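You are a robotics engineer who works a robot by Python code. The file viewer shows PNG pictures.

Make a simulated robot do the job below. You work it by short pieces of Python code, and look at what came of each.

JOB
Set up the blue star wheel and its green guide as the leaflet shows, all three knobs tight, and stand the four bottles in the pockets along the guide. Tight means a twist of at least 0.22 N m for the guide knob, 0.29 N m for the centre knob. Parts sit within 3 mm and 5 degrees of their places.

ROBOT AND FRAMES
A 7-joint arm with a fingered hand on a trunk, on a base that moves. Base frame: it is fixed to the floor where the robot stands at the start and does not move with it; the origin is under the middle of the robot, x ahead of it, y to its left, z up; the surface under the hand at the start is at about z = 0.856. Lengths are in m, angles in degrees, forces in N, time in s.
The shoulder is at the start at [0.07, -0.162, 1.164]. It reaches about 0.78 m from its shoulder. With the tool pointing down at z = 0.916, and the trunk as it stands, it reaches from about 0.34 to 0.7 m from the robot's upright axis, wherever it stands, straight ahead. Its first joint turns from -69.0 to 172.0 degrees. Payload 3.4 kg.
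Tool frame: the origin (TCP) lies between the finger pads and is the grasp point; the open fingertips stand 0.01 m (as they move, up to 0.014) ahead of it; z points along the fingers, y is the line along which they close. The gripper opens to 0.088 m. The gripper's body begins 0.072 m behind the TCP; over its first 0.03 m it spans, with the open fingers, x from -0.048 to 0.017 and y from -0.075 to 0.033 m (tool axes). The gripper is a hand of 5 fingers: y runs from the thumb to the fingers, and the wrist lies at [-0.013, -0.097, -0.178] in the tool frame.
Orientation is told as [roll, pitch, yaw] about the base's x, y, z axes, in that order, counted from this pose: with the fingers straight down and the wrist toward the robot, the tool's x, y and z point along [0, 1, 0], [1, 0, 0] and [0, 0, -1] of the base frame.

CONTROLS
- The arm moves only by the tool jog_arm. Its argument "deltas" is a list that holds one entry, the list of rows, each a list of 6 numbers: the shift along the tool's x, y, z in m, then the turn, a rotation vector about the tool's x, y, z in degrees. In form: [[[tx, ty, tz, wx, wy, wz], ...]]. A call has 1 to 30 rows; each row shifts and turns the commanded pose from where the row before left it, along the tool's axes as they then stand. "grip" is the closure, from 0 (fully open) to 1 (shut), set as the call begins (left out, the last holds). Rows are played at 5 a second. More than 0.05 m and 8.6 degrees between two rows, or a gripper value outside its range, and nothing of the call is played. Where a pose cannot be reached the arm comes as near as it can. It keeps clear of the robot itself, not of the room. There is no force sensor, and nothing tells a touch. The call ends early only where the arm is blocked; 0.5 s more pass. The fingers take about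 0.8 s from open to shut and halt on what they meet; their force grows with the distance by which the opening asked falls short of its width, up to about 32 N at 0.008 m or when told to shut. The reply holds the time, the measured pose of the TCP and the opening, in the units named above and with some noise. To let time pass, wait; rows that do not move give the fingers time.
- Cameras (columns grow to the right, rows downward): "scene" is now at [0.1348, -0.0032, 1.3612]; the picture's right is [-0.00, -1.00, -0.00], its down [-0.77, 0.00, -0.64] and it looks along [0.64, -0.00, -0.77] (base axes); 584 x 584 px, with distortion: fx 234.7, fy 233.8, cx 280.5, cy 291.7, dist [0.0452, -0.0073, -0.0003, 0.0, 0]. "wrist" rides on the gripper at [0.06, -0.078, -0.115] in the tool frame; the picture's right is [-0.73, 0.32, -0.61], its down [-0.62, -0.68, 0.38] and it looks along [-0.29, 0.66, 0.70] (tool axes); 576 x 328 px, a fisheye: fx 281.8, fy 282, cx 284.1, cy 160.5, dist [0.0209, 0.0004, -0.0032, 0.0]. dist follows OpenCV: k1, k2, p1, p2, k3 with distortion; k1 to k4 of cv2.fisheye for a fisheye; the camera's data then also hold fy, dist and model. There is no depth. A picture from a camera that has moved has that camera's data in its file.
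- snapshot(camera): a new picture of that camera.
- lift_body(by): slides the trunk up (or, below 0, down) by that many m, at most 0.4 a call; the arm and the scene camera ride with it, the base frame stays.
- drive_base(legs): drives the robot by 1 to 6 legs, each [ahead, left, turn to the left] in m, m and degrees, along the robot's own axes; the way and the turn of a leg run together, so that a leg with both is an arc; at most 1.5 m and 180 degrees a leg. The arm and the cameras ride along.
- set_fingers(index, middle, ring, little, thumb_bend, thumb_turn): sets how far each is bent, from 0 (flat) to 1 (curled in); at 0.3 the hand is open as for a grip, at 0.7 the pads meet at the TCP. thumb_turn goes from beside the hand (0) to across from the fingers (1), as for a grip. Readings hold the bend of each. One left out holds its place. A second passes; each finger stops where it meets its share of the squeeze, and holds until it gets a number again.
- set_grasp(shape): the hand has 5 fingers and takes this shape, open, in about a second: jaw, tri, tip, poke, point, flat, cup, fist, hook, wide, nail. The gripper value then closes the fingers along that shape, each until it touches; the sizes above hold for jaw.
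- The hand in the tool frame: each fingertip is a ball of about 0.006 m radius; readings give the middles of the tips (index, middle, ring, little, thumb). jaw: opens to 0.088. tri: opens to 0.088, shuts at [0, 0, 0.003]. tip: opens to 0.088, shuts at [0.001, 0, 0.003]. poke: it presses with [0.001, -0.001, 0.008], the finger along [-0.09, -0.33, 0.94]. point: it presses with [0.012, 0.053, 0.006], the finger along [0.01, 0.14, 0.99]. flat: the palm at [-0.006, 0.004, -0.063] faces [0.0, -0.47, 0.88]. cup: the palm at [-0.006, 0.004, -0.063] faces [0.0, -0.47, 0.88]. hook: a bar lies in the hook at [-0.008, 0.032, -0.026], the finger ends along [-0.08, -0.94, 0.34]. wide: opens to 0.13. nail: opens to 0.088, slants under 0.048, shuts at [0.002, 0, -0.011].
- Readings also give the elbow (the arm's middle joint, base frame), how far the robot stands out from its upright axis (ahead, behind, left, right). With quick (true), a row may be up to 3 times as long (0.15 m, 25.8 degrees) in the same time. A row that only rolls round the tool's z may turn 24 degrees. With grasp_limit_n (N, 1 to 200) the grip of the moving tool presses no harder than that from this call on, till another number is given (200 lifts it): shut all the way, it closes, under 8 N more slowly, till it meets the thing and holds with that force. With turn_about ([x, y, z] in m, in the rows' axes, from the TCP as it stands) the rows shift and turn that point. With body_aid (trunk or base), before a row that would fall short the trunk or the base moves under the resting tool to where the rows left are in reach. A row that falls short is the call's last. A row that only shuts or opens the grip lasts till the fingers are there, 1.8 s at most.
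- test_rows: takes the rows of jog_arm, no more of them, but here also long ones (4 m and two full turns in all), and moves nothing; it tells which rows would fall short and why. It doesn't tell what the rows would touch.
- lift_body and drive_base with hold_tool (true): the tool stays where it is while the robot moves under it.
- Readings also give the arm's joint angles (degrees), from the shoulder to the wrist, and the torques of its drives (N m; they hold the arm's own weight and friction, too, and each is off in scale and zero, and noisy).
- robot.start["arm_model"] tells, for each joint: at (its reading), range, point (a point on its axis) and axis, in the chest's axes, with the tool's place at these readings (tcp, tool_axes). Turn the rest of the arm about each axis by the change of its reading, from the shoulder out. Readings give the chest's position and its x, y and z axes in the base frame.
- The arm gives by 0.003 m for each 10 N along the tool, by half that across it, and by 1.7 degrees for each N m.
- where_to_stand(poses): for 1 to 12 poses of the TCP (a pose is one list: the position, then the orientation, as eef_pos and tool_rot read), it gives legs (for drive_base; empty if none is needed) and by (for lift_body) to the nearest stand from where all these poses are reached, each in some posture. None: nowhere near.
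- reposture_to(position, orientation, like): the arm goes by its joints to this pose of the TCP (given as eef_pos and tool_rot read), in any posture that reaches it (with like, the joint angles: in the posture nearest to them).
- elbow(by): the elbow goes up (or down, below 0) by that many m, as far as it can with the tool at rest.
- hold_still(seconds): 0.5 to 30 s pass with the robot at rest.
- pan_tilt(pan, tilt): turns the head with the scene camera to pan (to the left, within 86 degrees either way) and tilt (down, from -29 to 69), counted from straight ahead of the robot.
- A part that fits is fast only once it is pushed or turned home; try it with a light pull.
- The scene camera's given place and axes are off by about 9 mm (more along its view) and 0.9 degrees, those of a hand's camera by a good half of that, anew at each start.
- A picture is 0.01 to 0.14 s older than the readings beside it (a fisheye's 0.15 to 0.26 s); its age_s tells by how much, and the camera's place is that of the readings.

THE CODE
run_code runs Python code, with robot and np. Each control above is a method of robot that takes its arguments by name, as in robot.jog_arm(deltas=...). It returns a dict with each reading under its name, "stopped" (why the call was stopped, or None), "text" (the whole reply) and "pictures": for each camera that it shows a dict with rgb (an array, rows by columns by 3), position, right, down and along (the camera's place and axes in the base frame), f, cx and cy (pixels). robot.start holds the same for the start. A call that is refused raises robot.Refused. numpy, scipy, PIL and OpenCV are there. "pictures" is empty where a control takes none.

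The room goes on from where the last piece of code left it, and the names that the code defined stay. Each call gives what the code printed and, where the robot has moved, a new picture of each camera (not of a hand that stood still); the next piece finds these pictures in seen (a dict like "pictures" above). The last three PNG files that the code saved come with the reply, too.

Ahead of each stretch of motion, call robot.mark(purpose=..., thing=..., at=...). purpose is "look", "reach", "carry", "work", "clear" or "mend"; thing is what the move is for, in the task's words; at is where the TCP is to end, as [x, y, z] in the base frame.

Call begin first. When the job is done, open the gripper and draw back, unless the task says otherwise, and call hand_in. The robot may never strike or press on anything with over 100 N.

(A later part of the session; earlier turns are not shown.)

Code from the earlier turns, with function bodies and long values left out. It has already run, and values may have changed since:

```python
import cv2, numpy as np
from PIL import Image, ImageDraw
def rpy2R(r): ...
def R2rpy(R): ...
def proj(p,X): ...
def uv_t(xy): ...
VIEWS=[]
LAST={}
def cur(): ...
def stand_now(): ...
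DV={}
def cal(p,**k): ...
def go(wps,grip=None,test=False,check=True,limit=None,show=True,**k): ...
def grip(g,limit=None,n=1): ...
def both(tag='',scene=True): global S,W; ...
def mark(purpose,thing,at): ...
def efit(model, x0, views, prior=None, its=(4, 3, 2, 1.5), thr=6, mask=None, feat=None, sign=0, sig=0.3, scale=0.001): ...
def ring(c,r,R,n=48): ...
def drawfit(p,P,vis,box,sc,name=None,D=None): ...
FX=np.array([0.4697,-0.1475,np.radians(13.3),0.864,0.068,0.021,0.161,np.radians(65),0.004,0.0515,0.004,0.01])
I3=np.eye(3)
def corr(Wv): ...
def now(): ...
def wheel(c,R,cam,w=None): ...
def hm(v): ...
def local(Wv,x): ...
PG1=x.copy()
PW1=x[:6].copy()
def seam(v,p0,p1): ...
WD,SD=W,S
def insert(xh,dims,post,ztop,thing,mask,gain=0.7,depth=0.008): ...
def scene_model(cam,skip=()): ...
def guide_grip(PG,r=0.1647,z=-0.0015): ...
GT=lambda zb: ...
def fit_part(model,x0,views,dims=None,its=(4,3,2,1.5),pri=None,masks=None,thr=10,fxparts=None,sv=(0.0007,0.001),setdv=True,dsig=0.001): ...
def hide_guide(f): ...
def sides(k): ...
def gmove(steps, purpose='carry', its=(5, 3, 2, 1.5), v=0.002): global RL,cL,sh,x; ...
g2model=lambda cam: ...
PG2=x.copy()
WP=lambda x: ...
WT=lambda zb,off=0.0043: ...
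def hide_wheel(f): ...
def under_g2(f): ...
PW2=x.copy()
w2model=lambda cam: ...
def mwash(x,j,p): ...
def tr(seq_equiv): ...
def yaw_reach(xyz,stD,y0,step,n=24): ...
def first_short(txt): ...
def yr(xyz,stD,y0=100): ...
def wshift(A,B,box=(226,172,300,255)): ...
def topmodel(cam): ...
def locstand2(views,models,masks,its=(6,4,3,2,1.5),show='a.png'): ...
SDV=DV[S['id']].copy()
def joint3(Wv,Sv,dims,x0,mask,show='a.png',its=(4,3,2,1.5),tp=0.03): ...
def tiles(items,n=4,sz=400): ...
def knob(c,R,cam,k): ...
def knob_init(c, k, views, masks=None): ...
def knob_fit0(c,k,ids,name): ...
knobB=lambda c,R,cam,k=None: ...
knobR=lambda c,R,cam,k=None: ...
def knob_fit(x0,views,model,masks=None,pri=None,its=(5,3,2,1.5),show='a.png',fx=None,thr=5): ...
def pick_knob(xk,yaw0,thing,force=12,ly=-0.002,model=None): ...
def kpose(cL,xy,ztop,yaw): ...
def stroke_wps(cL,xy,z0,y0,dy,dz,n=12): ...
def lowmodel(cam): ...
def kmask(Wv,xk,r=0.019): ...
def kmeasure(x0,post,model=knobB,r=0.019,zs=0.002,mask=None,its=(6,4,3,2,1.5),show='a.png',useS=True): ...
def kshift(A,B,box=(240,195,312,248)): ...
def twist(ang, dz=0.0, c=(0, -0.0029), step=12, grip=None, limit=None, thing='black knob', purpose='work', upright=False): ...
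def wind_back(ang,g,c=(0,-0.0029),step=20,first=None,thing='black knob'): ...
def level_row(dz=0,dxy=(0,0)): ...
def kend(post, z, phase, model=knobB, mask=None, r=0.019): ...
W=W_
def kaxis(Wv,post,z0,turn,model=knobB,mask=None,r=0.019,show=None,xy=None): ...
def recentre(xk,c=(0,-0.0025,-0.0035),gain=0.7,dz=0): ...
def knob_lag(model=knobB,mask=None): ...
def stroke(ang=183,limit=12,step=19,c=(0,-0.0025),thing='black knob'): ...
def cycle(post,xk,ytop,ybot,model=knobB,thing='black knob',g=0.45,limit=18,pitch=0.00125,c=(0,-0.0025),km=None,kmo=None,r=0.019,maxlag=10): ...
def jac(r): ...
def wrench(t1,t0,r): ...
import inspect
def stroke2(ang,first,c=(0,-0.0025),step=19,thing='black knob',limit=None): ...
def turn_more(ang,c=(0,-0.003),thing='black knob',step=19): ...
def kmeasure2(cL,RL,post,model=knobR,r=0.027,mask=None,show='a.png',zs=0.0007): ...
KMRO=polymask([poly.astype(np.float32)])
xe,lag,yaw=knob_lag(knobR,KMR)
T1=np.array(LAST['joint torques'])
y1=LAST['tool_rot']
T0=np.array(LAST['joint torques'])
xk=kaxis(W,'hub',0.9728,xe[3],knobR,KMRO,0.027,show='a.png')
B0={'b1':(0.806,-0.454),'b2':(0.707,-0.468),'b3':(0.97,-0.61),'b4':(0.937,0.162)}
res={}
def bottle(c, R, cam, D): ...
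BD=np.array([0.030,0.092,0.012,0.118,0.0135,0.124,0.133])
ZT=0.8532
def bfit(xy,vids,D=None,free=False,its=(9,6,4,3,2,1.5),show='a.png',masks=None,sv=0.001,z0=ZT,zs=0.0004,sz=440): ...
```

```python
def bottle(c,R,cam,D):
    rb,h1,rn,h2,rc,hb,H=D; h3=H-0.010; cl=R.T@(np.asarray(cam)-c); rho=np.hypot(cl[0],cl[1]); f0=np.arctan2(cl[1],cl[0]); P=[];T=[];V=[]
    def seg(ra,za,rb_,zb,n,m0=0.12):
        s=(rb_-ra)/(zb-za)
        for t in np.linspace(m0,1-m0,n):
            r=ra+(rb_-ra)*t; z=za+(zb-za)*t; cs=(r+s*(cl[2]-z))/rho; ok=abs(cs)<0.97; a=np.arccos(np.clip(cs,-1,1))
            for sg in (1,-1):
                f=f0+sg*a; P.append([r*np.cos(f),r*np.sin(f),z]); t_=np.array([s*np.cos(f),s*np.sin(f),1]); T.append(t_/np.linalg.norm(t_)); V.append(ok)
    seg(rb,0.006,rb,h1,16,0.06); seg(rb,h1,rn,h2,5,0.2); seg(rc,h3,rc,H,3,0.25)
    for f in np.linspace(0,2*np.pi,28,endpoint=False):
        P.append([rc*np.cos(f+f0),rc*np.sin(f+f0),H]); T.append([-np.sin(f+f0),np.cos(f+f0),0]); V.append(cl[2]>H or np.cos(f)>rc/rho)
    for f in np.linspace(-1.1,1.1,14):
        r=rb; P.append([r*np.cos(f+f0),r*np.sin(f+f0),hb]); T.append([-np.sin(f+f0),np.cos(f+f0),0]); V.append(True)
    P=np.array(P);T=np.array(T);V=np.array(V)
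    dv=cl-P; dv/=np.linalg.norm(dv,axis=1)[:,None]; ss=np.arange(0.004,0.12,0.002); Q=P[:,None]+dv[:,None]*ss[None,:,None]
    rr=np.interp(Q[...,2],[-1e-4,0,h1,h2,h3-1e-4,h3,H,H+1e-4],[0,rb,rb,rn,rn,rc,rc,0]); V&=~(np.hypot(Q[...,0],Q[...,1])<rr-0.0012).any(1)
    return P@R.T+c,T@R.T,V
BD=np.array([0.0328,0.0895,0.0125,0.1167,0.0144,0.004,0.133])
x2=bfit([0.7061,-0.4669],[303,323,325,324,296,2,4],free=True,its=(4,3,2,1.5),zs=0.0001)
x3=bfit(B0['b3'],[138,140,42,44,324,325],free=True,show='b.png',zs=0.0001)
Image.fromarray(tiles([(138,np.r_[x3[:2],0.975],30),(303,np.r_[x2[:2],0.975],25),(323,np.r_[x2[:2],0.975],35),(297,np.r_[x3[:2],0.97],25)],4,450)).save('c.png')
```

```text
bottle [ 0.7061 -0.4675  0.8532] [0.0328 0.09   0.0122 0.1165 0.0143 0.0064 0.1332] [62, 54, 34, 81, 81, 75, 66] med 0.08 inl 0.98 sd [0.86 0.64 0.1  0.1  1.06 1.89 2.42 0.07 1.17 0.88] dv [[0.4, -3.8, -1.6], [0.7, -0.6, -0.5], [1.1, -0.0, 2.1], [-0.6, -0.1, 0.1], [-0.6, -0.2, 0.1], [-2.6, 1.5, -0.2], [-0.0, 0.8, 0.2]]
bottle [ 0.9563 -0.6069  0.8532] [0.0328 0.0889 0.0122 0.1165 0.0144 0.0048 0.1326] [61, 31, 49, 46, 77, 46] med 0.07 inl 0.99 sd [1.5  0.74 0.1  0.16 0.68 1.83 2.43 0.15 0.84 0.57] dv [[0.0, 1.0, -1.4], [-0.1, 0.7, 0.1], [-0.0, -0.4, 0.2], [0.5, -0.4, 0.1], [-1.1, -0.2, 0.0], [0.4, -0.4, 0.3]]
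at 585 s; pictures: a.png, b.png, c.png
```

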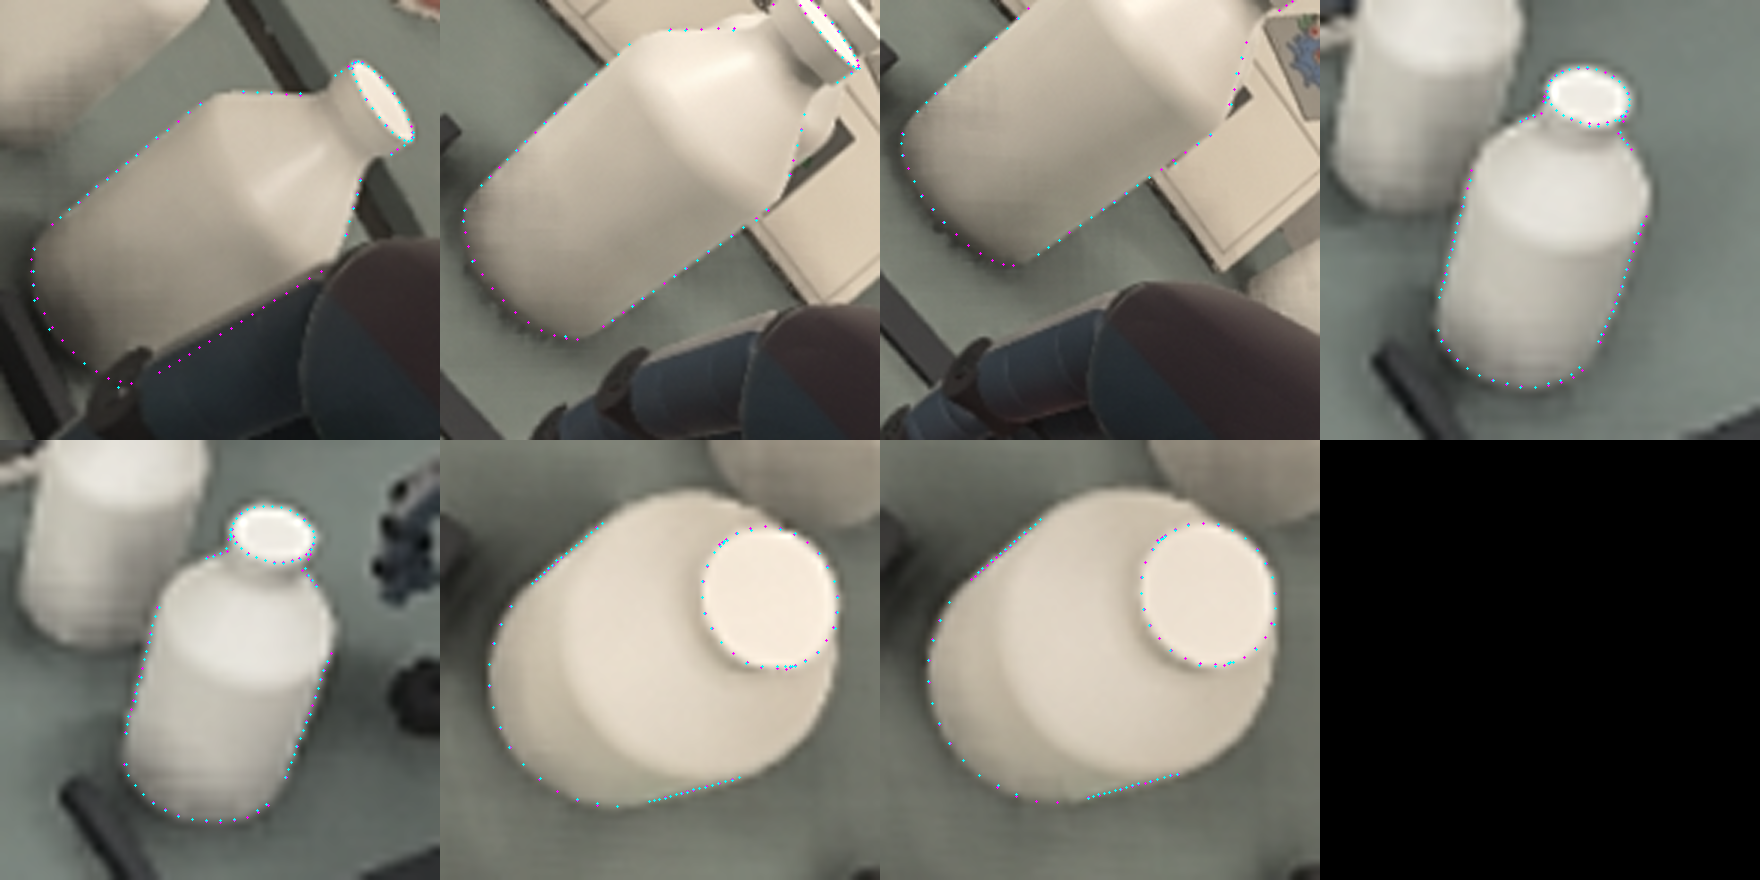

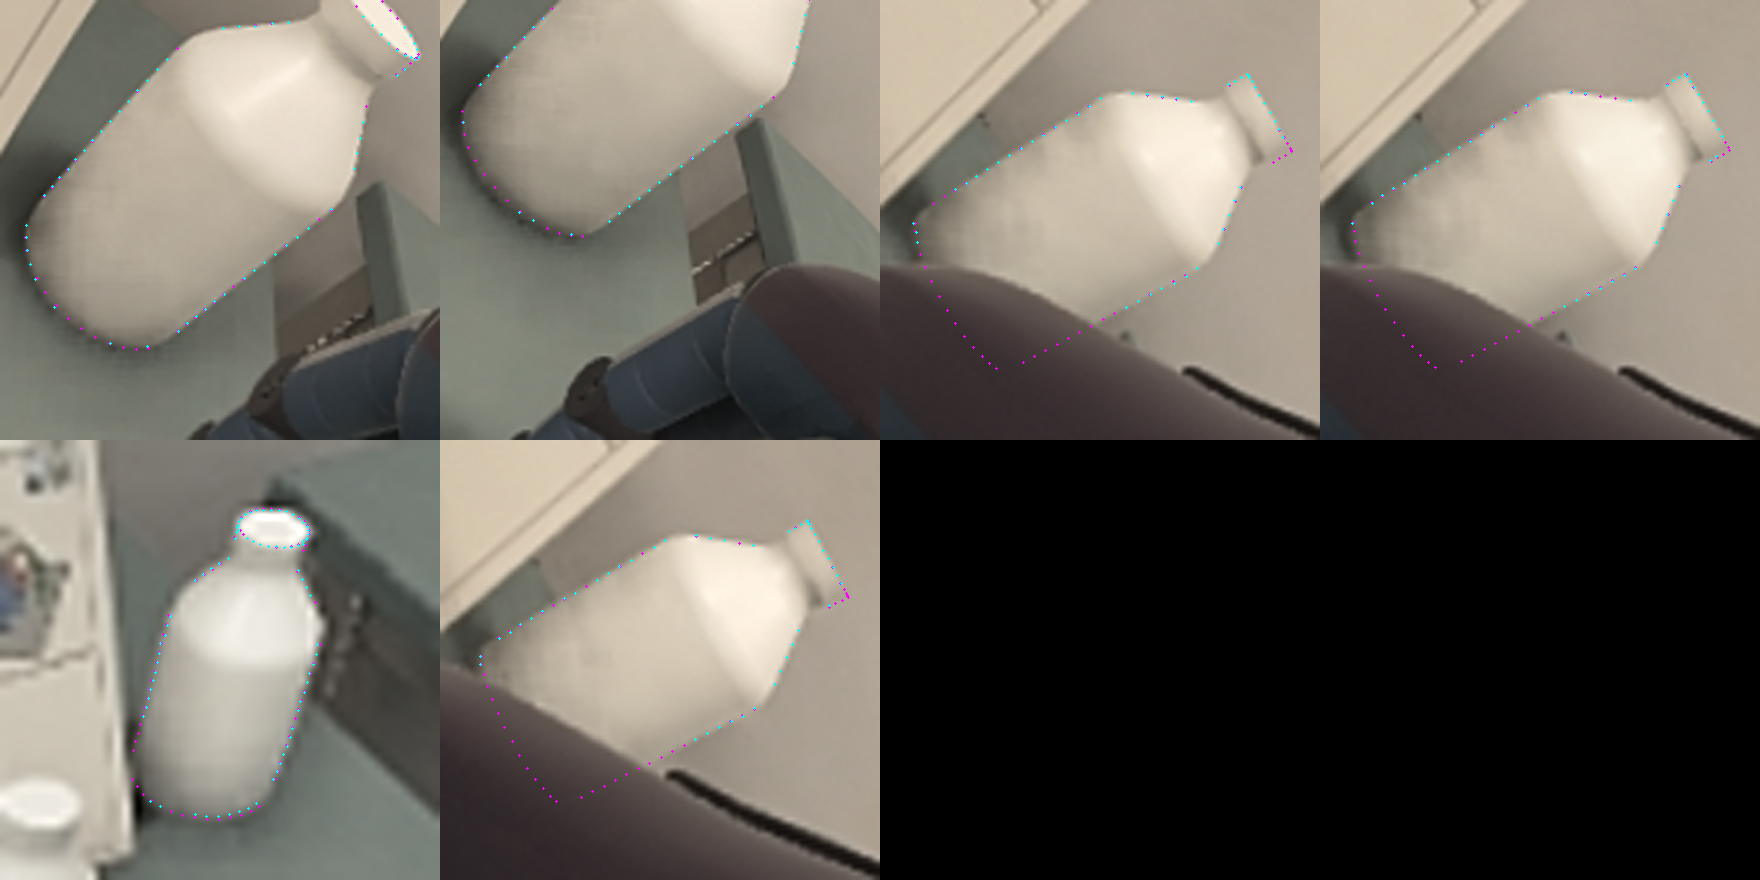

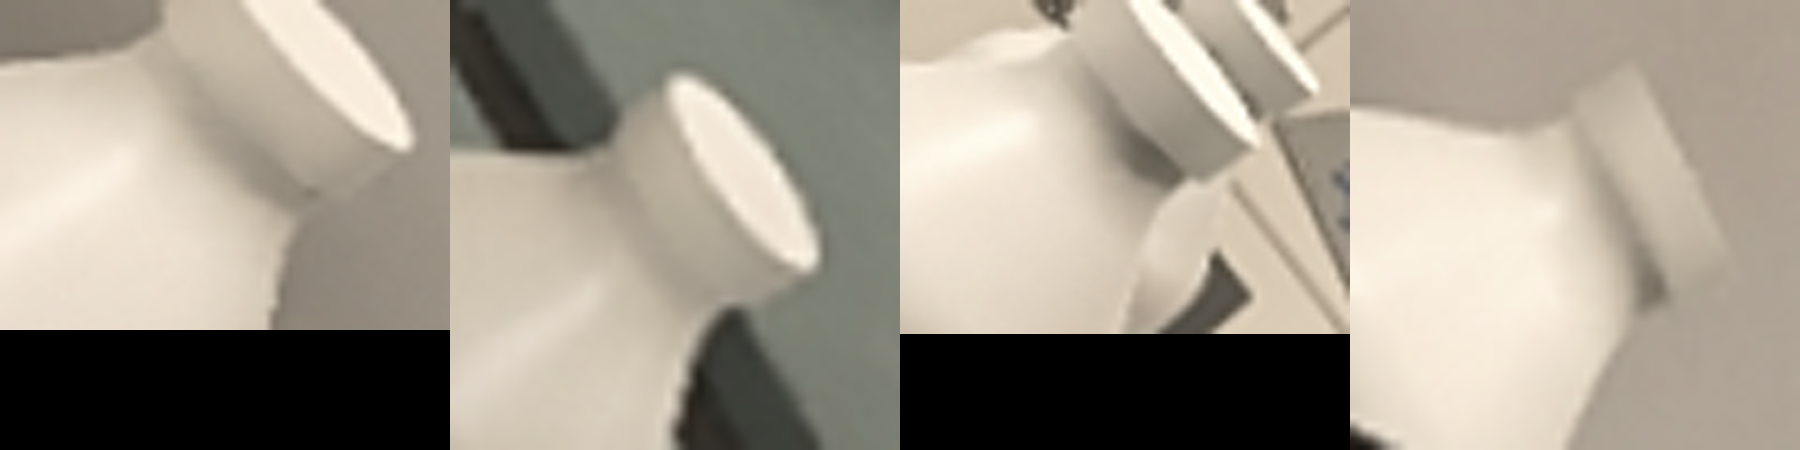

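```python
BD=np.array([0.0328,0.0895,0.0122,0.1165,0.0144,0.0055,0.133]); BP={'b2':x2[:3],'b3':x3[:3]}
BP['b1']=bfit(B0['b1'],[2,4,303,324],show='a.png'); BP['b4']=bfit(B0['b4'],[99,93,164,324],show='b.png')
print(PW1,PW2,PG1,PG2,FX)
print({b:np.round(uv_t(v[:2]),3) for b,v in BP.items()}, uv_t(np.array(stand_now()[:2])))
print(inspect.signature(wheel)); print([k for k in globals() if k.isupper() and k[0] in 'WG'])
print(WD if 'WD' in globals() else None, GD if 'GD' in globals() else None)
```

```text
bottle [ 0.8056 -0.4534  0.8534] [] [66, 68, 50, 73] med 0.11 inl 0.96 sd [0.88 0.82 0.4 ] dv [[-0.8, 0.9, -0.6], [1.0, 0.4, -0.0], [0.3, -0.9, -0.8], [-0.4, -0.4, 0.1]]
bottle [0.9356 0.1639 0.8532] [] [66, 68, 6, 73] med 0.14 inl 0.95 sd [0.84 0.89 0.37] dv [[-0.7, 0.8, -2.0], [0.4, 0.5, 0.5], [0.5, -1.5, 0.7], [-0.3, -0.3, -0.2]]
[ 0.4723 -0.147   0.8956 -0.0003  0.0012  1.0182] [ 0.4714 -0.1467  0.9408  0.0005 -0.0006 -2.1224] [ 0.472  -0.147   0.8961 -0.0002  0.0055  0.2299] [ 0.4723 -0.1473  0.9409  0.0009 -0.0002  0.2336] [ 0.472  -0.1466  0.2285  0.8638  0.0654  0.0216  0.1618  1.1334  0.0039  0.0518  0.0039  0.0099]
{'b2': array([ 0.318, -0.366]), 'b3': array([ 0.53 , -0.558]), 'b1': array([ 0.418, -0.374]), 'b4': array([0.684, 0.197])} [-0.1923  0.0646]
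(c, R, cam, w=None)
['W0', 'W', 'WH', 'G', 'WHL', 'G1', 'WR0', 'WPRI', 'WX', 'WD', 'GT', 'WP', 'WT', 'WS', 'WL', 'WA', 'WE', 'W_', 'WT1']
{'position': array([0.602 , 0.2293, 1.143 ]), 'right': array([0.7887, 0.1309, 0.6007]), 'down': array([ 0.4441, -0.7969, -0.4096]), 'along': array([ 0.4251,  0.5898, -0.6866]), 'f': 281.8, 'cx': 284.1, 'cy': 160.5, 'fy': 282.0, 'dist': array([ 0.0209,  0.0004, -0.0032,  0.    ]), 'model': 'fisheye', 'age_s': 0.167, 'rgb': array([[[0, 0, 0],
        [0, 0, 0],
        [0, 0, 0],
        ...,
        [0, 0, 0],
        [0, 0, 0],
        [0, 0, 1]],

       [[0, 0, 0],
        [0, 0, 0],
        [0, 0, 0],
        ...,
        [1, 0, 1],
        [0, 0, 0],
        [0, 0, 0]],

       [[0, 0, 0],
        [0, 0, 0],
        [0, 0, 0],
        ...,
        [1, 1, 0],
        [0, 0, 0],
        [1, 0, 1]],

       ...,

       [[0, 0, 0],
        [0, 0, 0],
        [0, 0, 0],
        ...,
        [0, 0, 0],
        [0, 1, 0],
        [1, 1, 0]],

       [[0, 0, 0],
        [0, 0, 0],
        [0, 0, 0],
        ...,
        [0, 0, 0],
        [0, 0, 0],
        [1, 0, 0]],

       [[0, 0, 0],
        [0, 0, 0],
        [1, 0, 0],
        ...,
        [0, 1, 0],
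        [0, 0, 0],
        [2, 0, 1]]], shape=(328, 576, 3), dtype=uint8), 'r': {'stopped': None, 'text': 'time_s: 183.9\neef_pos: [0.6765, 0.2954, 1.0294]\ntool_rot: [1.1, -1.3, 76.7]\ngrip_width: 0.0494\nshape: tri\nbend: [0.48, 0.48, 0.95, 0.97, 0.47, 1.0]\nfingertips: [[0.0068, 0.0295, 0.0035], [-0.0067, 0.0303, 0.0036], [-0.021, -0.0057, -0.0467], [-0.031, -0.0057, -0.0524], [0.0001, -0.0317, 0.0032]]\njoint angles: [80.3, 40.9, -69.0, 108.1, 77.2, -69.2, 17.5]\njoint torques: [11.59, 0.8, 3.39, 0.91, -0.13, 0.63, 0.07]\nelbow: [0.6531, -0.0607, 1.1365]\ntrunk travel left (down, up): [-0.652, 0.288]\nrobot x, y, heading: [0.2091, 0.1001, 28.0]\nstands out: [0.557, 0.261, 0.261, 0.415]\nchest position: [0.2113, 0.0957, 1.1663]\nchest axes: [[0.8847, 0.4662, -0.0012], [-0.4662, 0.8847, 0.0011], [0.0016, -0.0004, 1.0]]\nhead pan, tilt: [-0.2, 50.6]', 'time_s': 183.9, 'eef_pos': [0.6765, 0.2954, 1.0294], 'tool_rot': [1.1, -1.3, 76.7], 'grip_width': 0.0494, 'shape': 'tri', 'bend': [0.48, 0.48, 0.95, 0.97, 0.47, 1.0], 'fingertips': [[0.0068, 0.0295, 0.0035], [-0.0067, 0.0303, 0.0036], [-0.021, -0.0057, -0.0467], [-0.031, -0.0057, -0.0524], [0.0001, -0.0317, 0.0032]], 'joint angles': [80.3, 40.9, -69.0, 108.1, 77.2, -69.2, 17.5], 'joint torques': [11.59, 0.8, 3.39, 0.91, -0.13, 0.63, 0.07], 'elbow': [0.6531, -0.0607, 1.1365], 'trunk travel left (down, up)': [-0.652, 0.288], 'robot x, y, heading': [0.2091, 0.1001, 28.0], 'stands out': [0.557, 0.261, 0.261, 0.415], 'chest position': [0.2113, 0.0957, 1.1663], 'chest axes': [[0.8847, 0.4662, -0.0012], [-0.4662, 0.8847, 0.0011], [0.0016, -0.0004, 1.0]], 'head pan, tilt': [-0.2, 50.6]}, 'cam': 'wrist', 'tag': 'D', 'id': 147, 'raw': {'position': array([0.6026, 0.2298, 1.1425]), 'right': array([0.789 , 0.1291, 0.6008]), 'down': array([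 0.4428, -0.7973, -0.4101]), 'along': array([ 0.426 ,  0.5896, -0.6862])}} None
at 585 s; pictures: a.png, b.png
```

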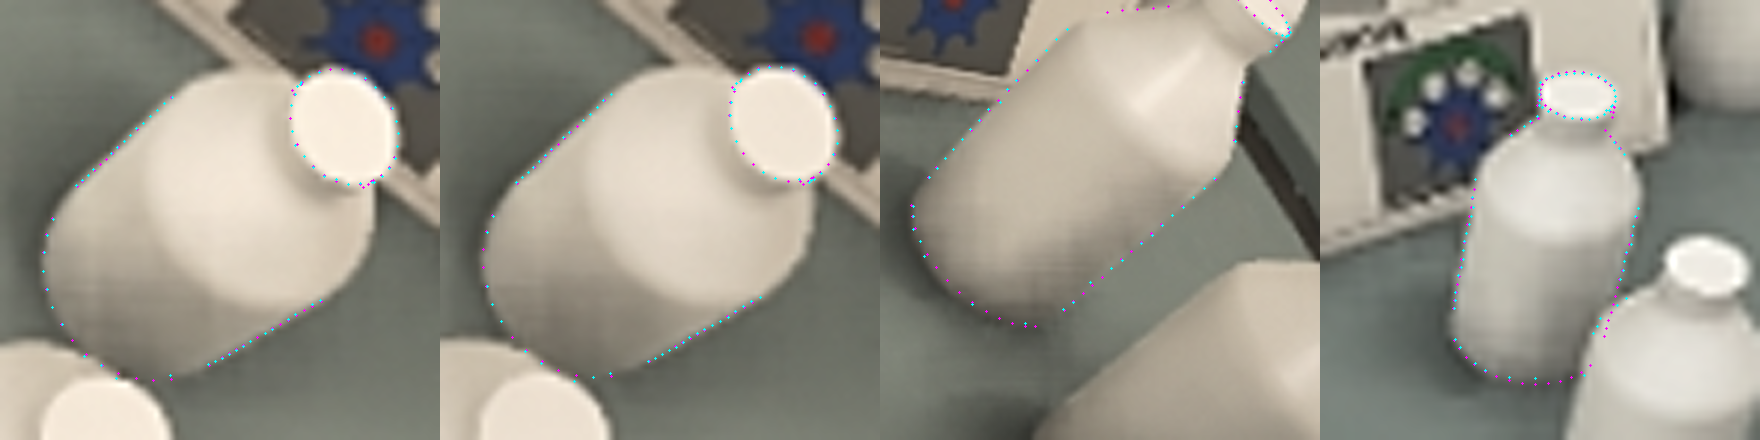

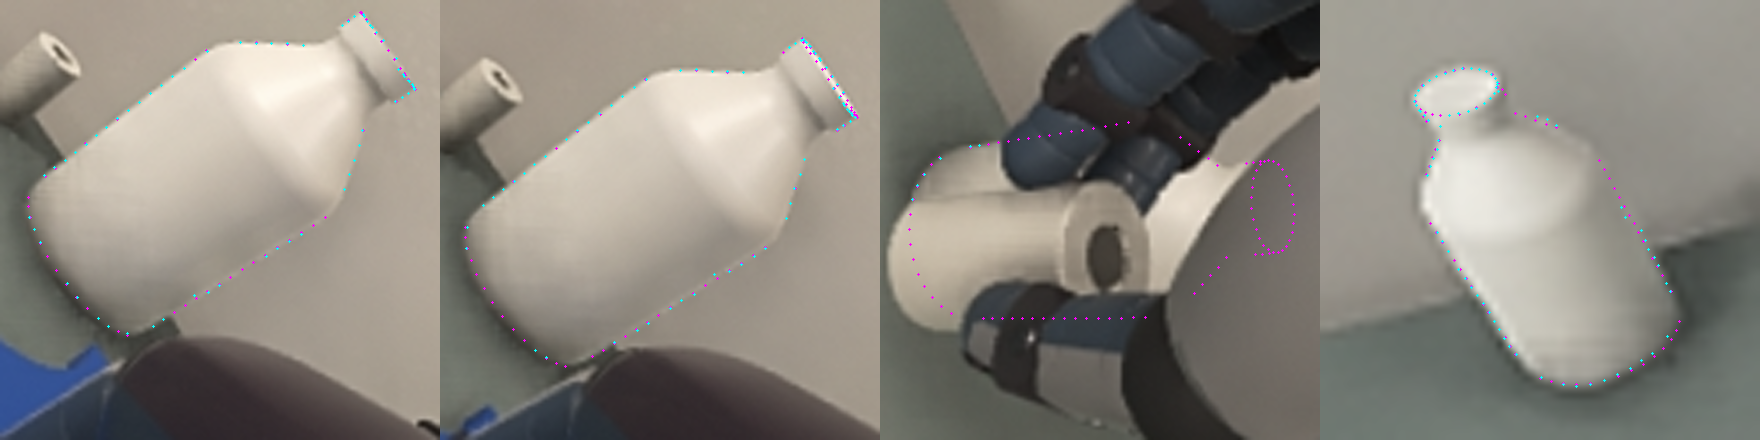

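```python
HB=np.array([0.4719,-0.1468]); PK={i+1:HB+0.1102*np.array([np.cos(np.radians(13.35+a)),np.sin(np.radians(13.35+a))]) for i,a in enumerate((67.5,22.5,-22.5,-67.5))}
print(PK)
ims=[]
for vid in (321,342):
    q=cal(VIEWS[vid]); P=np.vstack([ring(np.r_[c,0.9409],0.0328,I3,n=96)[0] for c in PK.values()]); ims.append(np.array(drawfit(q,P,np.ones(len(P),bool),(0,0,330,328),3,None)))
Image.fromarray(np.hstack(ims)).save('a.png')
NOW0=now(); STA=stand_now(); p,R=now(); print(R2rpy(R))
def T_(seq):
    try: t=tr(seq).split('\n')[0]
    except Exception as e: return str(e)[:80]
    return t[:110]
def lin(a,ya,b,yb,n): return [(np.array(a)+(np.array(b)-np.array(a))*t,rpy2R((0,0,ya+(yb-ya)*t))) for t in np.linspace(0,1,n+1)[1:]]
for b,pk in (('b2',2),('b1',3)):
  for yp in (-30,0,30,60):
    for yq in (yp,yp+40):
        s=[(p+[0,0,0.05],R)]+lin(p+[0,0,0.05],160,np.r_[BP[b][:2],1.04],yp,5)+[(np.r_[BP[b][:2],0.983],rpy2R((0,0,yp))),(np.r_[BP[b][:2],1.12],rpy2R((0,0,yp)))]+lin(np.r_[BP[b][:2],1.12],yp,np.r_[PK[pk],1.12],yq,4)+[(np.r_[PK[pk],z],rpy2R((0,0,yq))) for z in (1.06,0.994)]
        print(b,yp,yq,T_(s))
```

```text
{1: array([ 0.4894, -0.038 ]), 2: array([ 0.5612, -0.0823]), 3: array([ 0.5807, -0.1643]), 4: array([ 0.5364, -0.2361])}
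[  0.3652   0.014  159.7418]
b2 -30 -30 every row is in reach
b2 -30 10 every row is in reach
b2 0 0 every row is in reach
b2 0 40 every row is in reach
b2 30 30 every row is in reach
b2 30 70 every row is in reach
b2 60 60 every row is in reach
b2 60 100 every row is in reach
b1 -30 -30 every row is in reach
b1 -30 10 every row is in reach
b1 0 0 every row is in reach
b1 0 40 every row is in reach
b1 30 30 every row is in reach
b1 30 70 every row is in reach
b1 60 60 would fall short: row 6, 7, 8 (row 6: joint 6 at its end (1 is at the shoulder); short by 0.057 m and 13.0 deg
b1 60 100 would fall short: row 6, 7, 8 (row 6: joint 6 at its end (1 is at the shoulder); short by 0.057 m and 13.0 deg
at 585 s; pictures: scene, wrist, a.png
```

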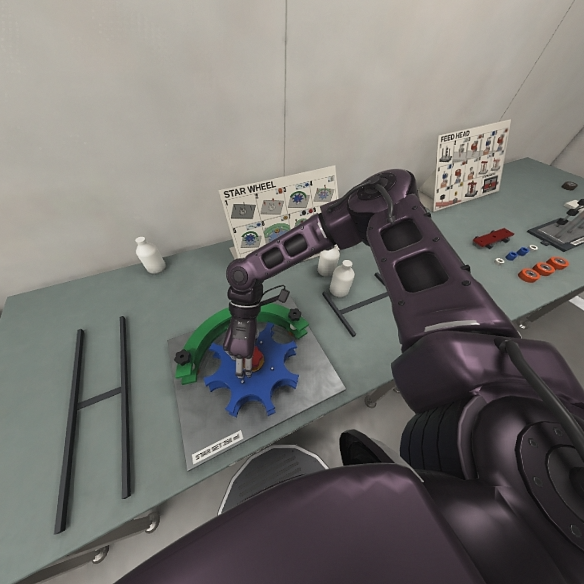

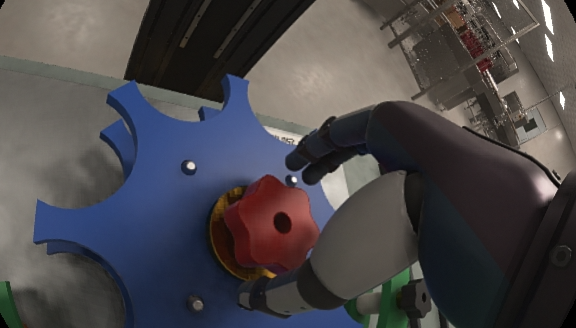

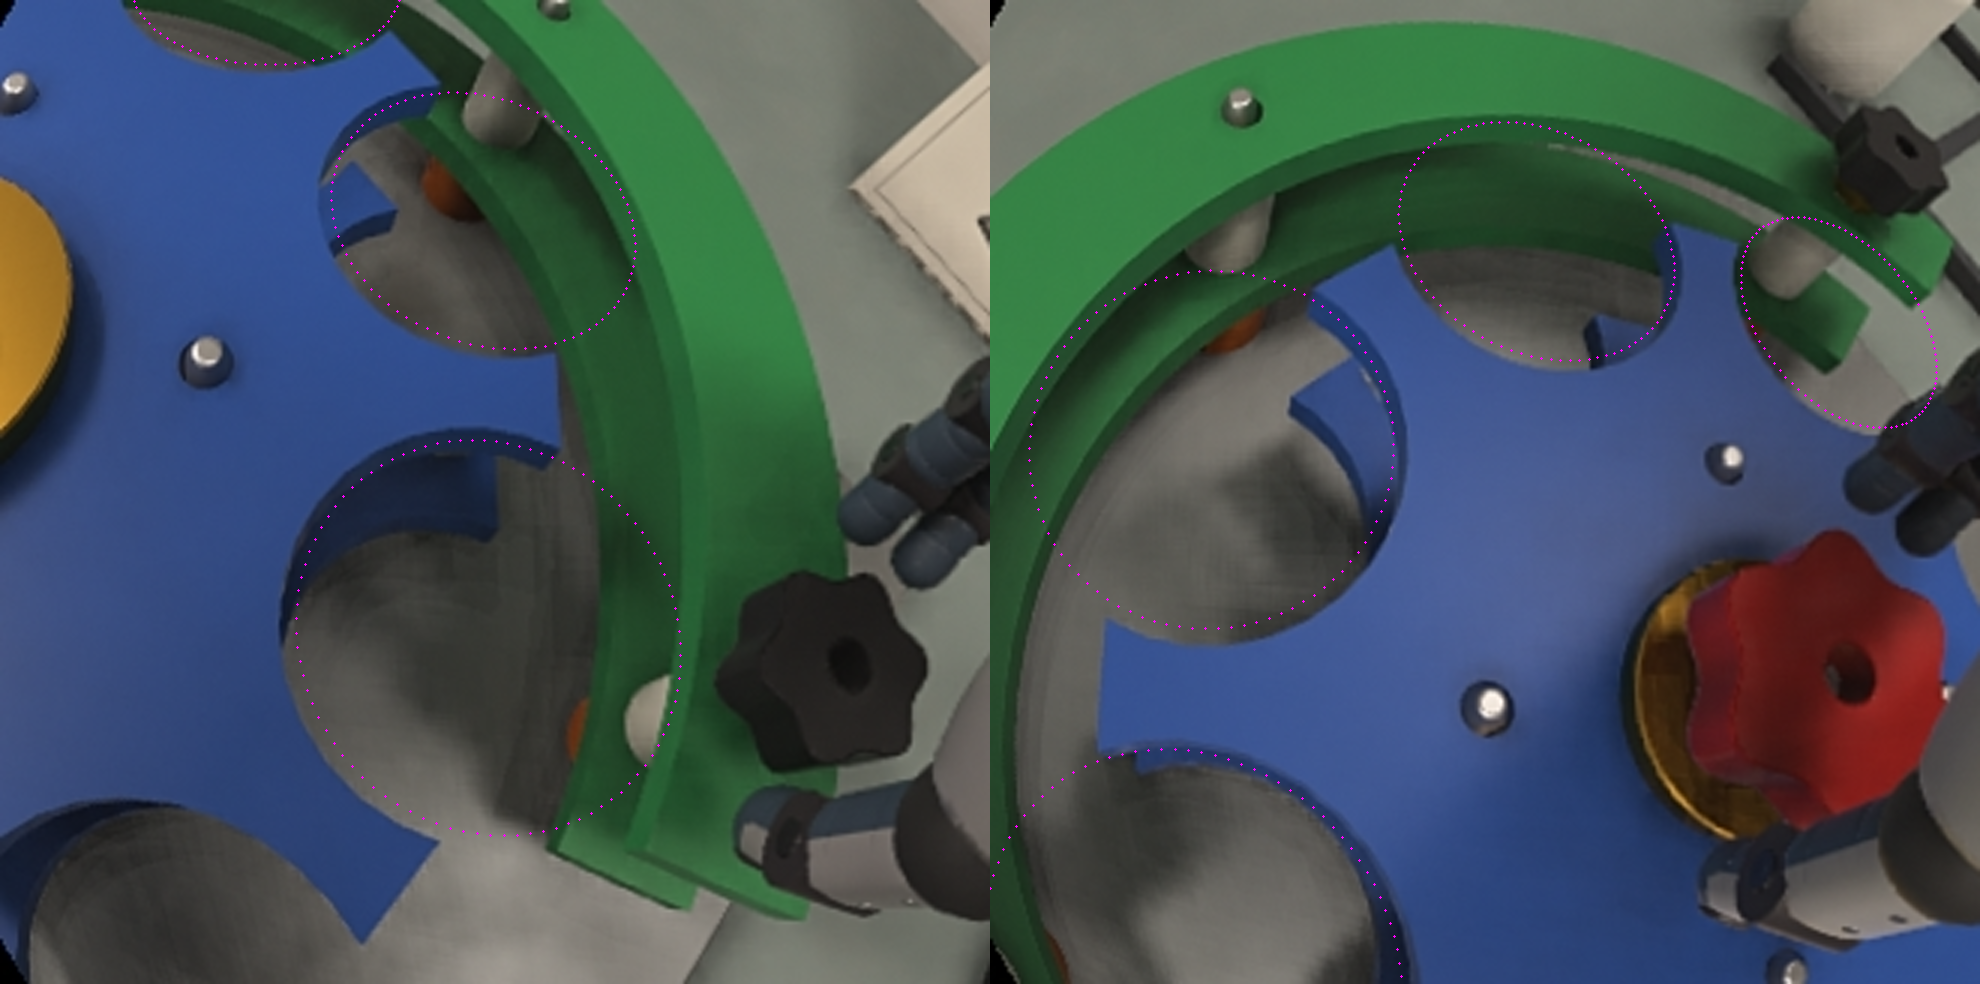

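```python
p,R=now(); b=BP['b2']; Rg=rpy2R((0,0,60)); tg=np.r_[b[:2],1.014]
wps=[(p+[0,0,0.04],R),(np.array([0.56,-0.27,1.045]),rpy2R((0,0,115))),(np.r_[b[:2]-[0.015,-0.02],1.045],rpy2R((0,0,65))),(tg,Rg)]
mark('reach','bottle',tg); go(wps,grip=0.3)
both('b2 hover')
Image.fromarray(W['rgb'][100:328,100:400]).resize((1500,1140),Image.LANCZOS).save('b.png')
xb=bfit(BP['b2'],[W['id'],S['id']],masks=[KMRO|hm(W),None],sz=700)
```

```text
t 589.4 at [ 0.7063 -0.4689  1.0134] [-0.29 -0.38 60.24] err mm [ 0.1 -1.4 -0.6] deg [ 0.18 -0.44  0.24] w 0.0623 
   q [88.8, 66.1, -112.0, 58.2, 140.8, -54.8, -76.4] el [0.4195, -0.5424, 1.2752] tq [8.75, -0.39, 2.8, -0.64, 0.54, 0.14, 0.06]
views W 347 S 348
bottle [ 0.7065 -0.4685  0.8532] [] [68, 81] med 0.11 inl 0.96 sd [1.38 1.04 0.39] dv [[0.8, 0.5, -0.8], [-0.8, -0.5, 0.4]]
at 589 s; pictures: scene, wrist, b.png, a.png
```

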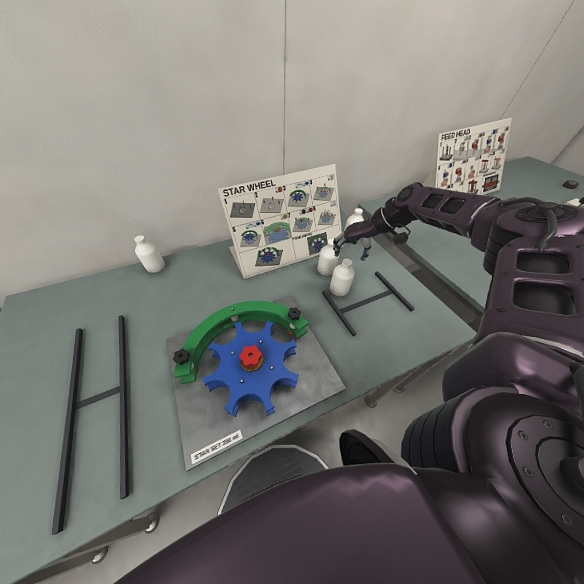

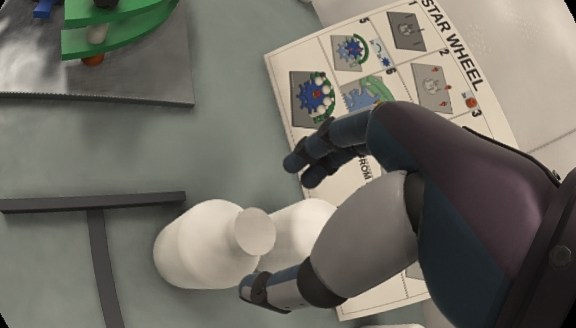

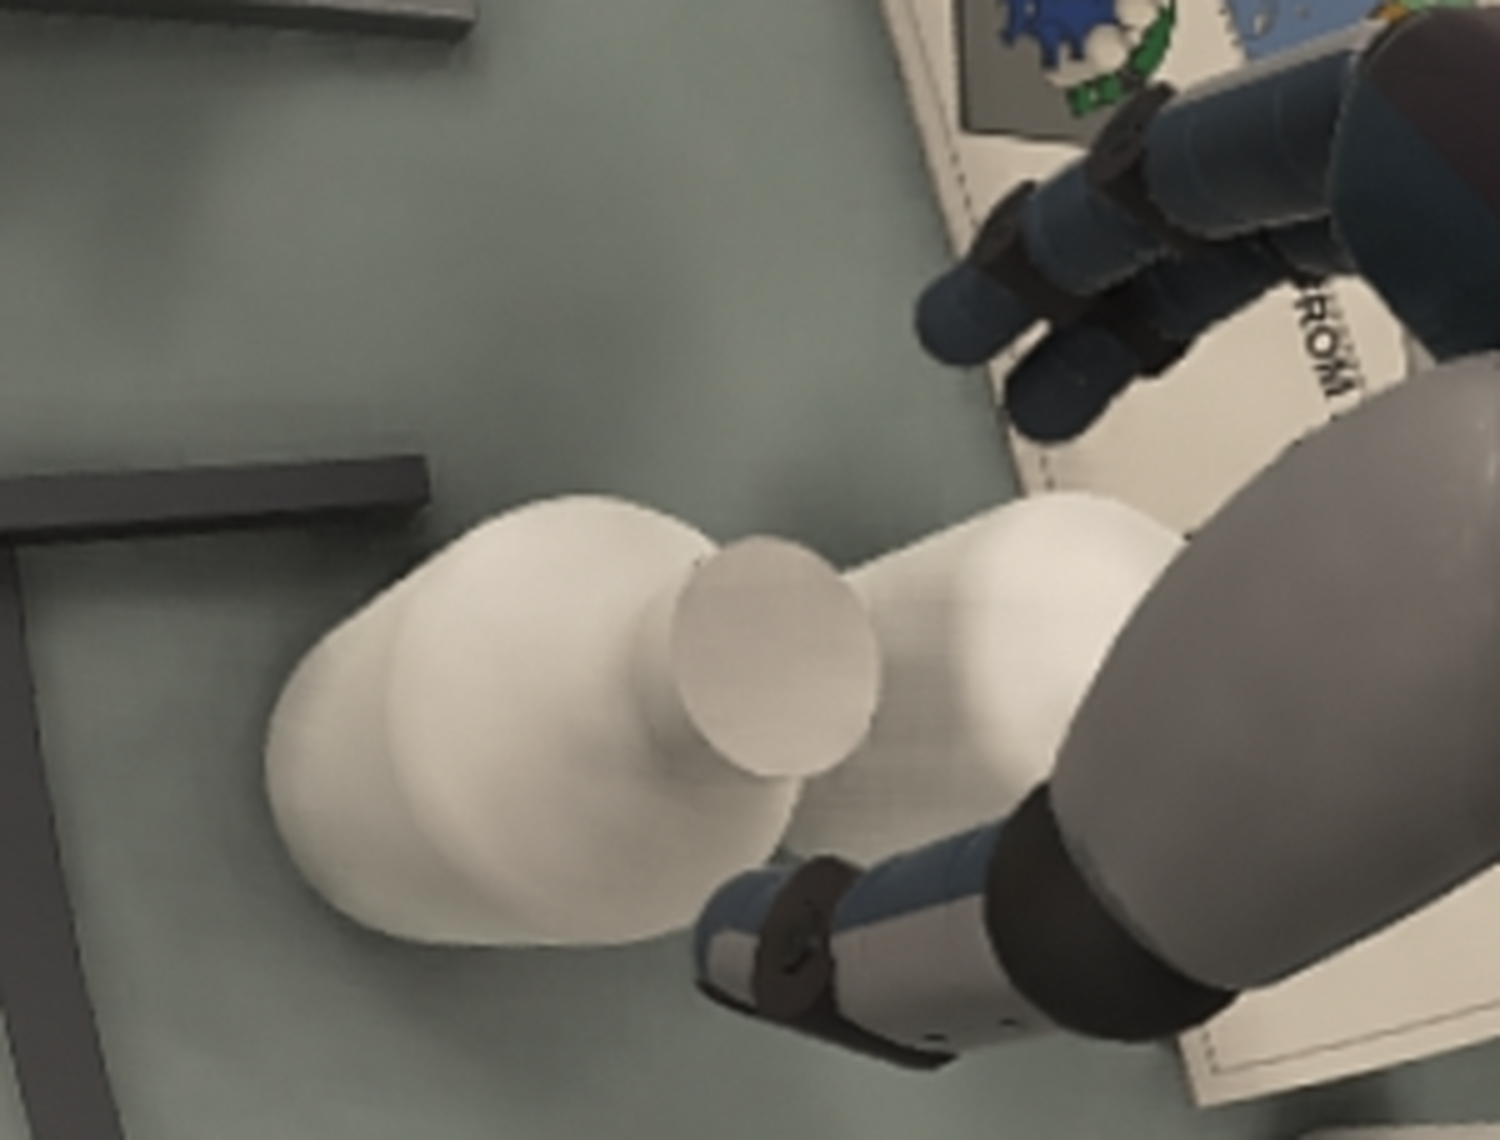

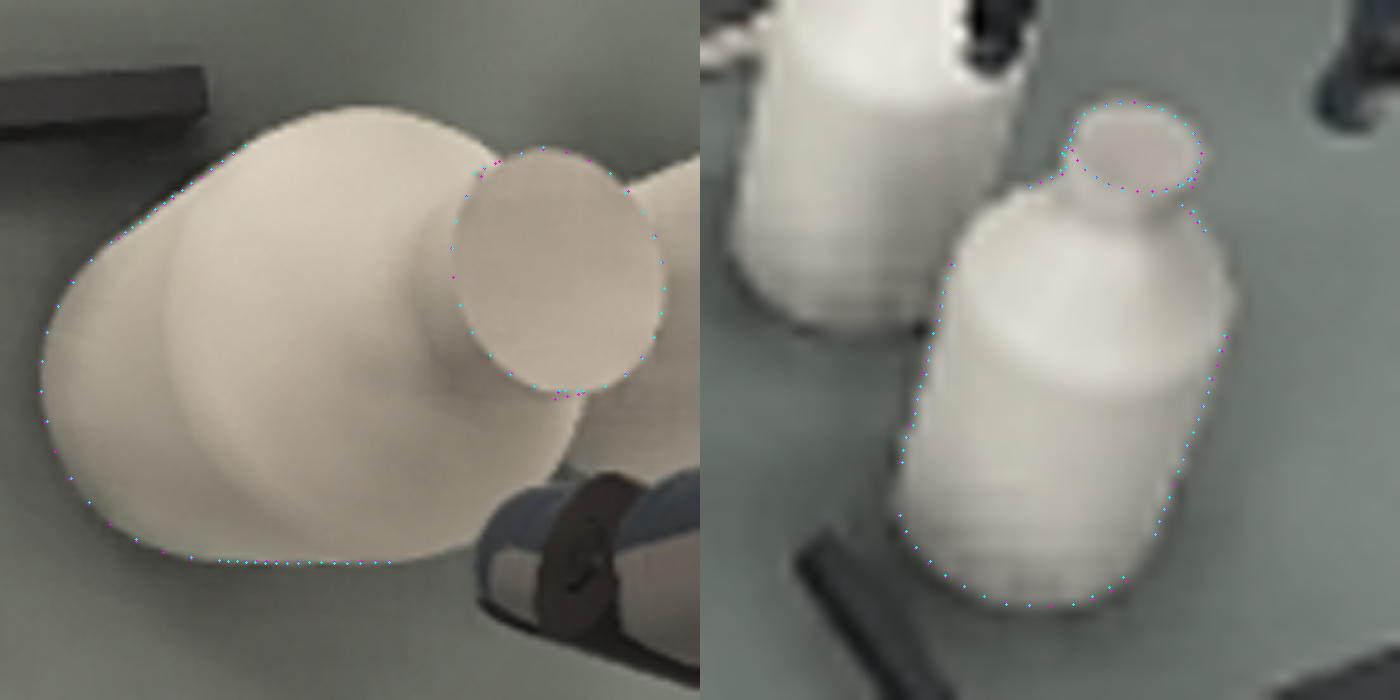

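```python
def bottle(c,R,cam,D=None):
    rb,h1,rn,h2,rc,hb,H=BD if D is None else D; h3=H-0.010; cl=R.T@(np.asarray(cam)-c); rho=np.hypot(cl[0],cl[1]); f0=np.arctan2(cl[1],cl[0]); P=[];T=[];V=[]
    def seg(ra,za,rb_,zb,n,m0=0.12):
        s=(rb_-ra)/(zb-za)
        for t in np.linspace(m0,1-m0,n):
            r=ra+(rb_-ra)*t; z=za+(zb-za)*t; cs=(r+s*(cl[2]-z))/rho; ok=abs(cs)<0.9; a=np.arccos(np.clip(cs,-1,1))
            for sg in (1,-1):
                f=f0+sg*a; P.append([r*np.cos(f),r*np.sin(f),z]); t_=np.array([s*np.cos(f),s*np.sin(f),1]); T.append(t_/np.linalg.norm(t_)); V.append(ok)
    def rg(r,z,fs,ok):
        for f in fs: P.append([r*np.cos(f+f0),r*np.sin(f+f0),z]); T.append([-np.sin(f+f0),np.cos(f+f0),0]); V.append(ok(f))
    seg(rb,0.006,rb,h1,12,0.06); seg(rb,h1,rn,h2,5,0.2); seg(rc,h3,rc,H,2,0.3)
    rg(rc,H,np.linspace(0,2*np.pi,28,endpoint=False),lambda f:cl[2]>H or np.cos(f)>rc/rho)
    rg(rb,hb,np.linspace(-1.15,1.15,18),lambda f:True)
    s=(rn-rb)/(h2-h1); rg(rb,h1,np.linspace(0,2*np.pi,48,endpoint=False),lambda f:np.cos(f)<rb/rho-0.05 and rho*np.cos(f)>rb+s*(cl[2]-h1)+0.01)
    P=np.array(P);T=np.array(T);V=np.array(V)
    dv=cl-P; dv/=np.linalg.norm(dv,axis=1)[:,None]; ss=np.arange(0.004,0.12,0.002); Q=P[:,None]+dv[:,None]*ss[None,:,None]
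    rr=np.interp(Q[...,2],[-1e-4,0,h1,h2,h3-1e-4,h3,H,H+1e-4],[0,rb,rb,rn,rn,rc,rc,0]); V&=~(np.hypot(Q[...,0],Q[...,1])<rr-0.0004).any(1)
    return P@R.T+c,T@R.T,V
x=bfit(xb,[W['id'],S['id'],2,4,323],masks=[KMRO|hm(W),None,None,None,hm(VIEWS[323])],free=True,its=(3,2,1.5),zs=0.0001,show=None)
BD=x[3:10].copy()
xb=bfit(xb,[W['id']],masks=[KMRO|hm(W)],sv=0.00005,zs=0.002,its=(3,2,1.5),sz=800)
print(local(W,np.r_[xb+[0,0,BD[6]],0,0,0])[0],corr(W))
```

```text
bottle [ 0.7062 -0.4684  0.8532] [0.0327 0.0873 0.0141 0.1175 0.0144 0.0076 0.1336] [73, 87, 85, 80, 50] med 0.10 inl 0.98 sd [0.9  0.77 0.1  0.12 1.03 1.86 2.89 0.07 1.21 0.85] dv [[0.4, 0.8, -0.6], [-0.4, -0.8, 0.0], [-2.8, 0.7, 0.1], [-0.1, 0.2, 0.4], [1.4, -1.4, -0.2]]
bottle [ 0.7057 -0.4692  0.8538] [] [70] med 0.14 inl 0.99 sd [0.39 0.25 0.25] dv [[0.0, 0.0, -0.0]]
[ 0.0005 -0.0007  0.0261] [0. 0. 0.]
at 589 s; pictures: a.png
```

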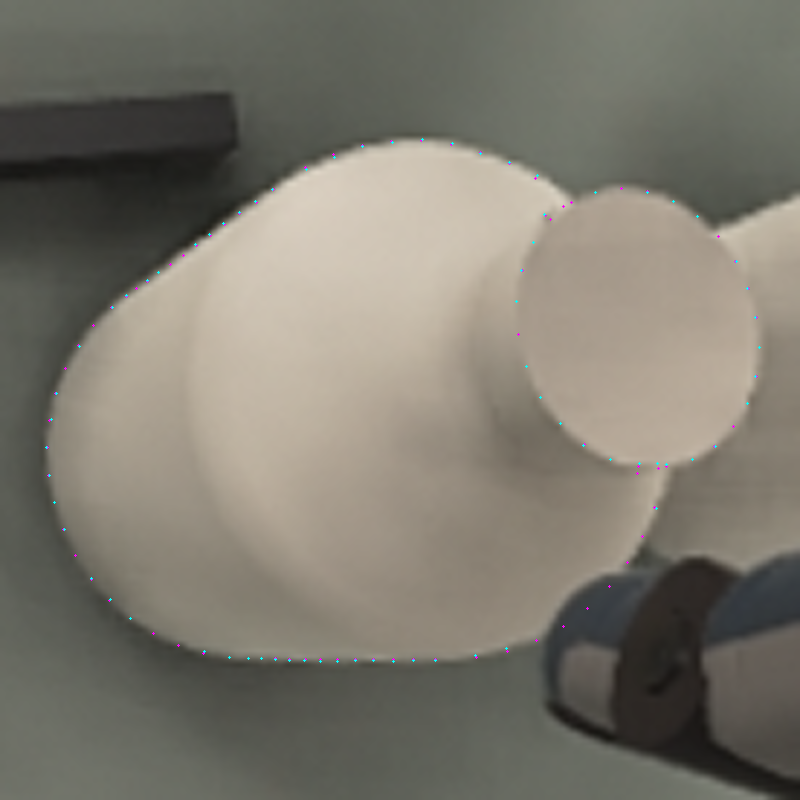

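```python
def pick_bottle(xb,yaw,force=16,ly=-0.0015):
    Rg=rpy2R((0,0,yaw)); top=xb[:3]+[0,0,BD[6]]
    tg=top-Rg@np.array([0,ly,-0.003])+corr(W); p,R=now()
    mark('reach','bottle',tg); go([(np.r_[tg[:2],min(p[2]-0.005,tg[2]+0.018)],Rg),(tg,Rg)],v=0.016,vend=0.005,blend=0.006,grip=0.48)
    grip(1.0,force); both('bottle gripped')
pick_bottle(xb,60)
TQ0=LAST['joint torques']
Image.fromarray(W['rgb'][100:328,100:400]).resize((1500,1140),Image.LANCZOS).save('b.png')
```

```text
t 591.3 at [ 0.7064 -0.4672  0.9848] [ 0.11  0.24 59.77] err mm [-0.   0.7  0.4] deg [-0.15  0.22 -0.23] w 0.0452 
   q [83.6, 64.0, -110.4, 55.2, 142.7, -53.0, -78.8] el [0.4225, -0.5349, 1.2624] tq [9.77, 1.7, 2.36, -0.68, 0.39, 0.22, 0.12]
grip 1.0 w 0.0195 tips [[0.0072, 0.0146, 0.0023], [-0.0066, 0.0159, 0.0027], [-0.0199, -0.0053, -0.0497], [-0.0296, -0.0071, -0.0544], [0.0001, -0.0174, 0.0018]] bend [0.62, 0.62, 0.98, 0.99, 0.59, 1.0] None
views W 349 S 350
at 593 s; pictures: scene, wrist, b.png
```

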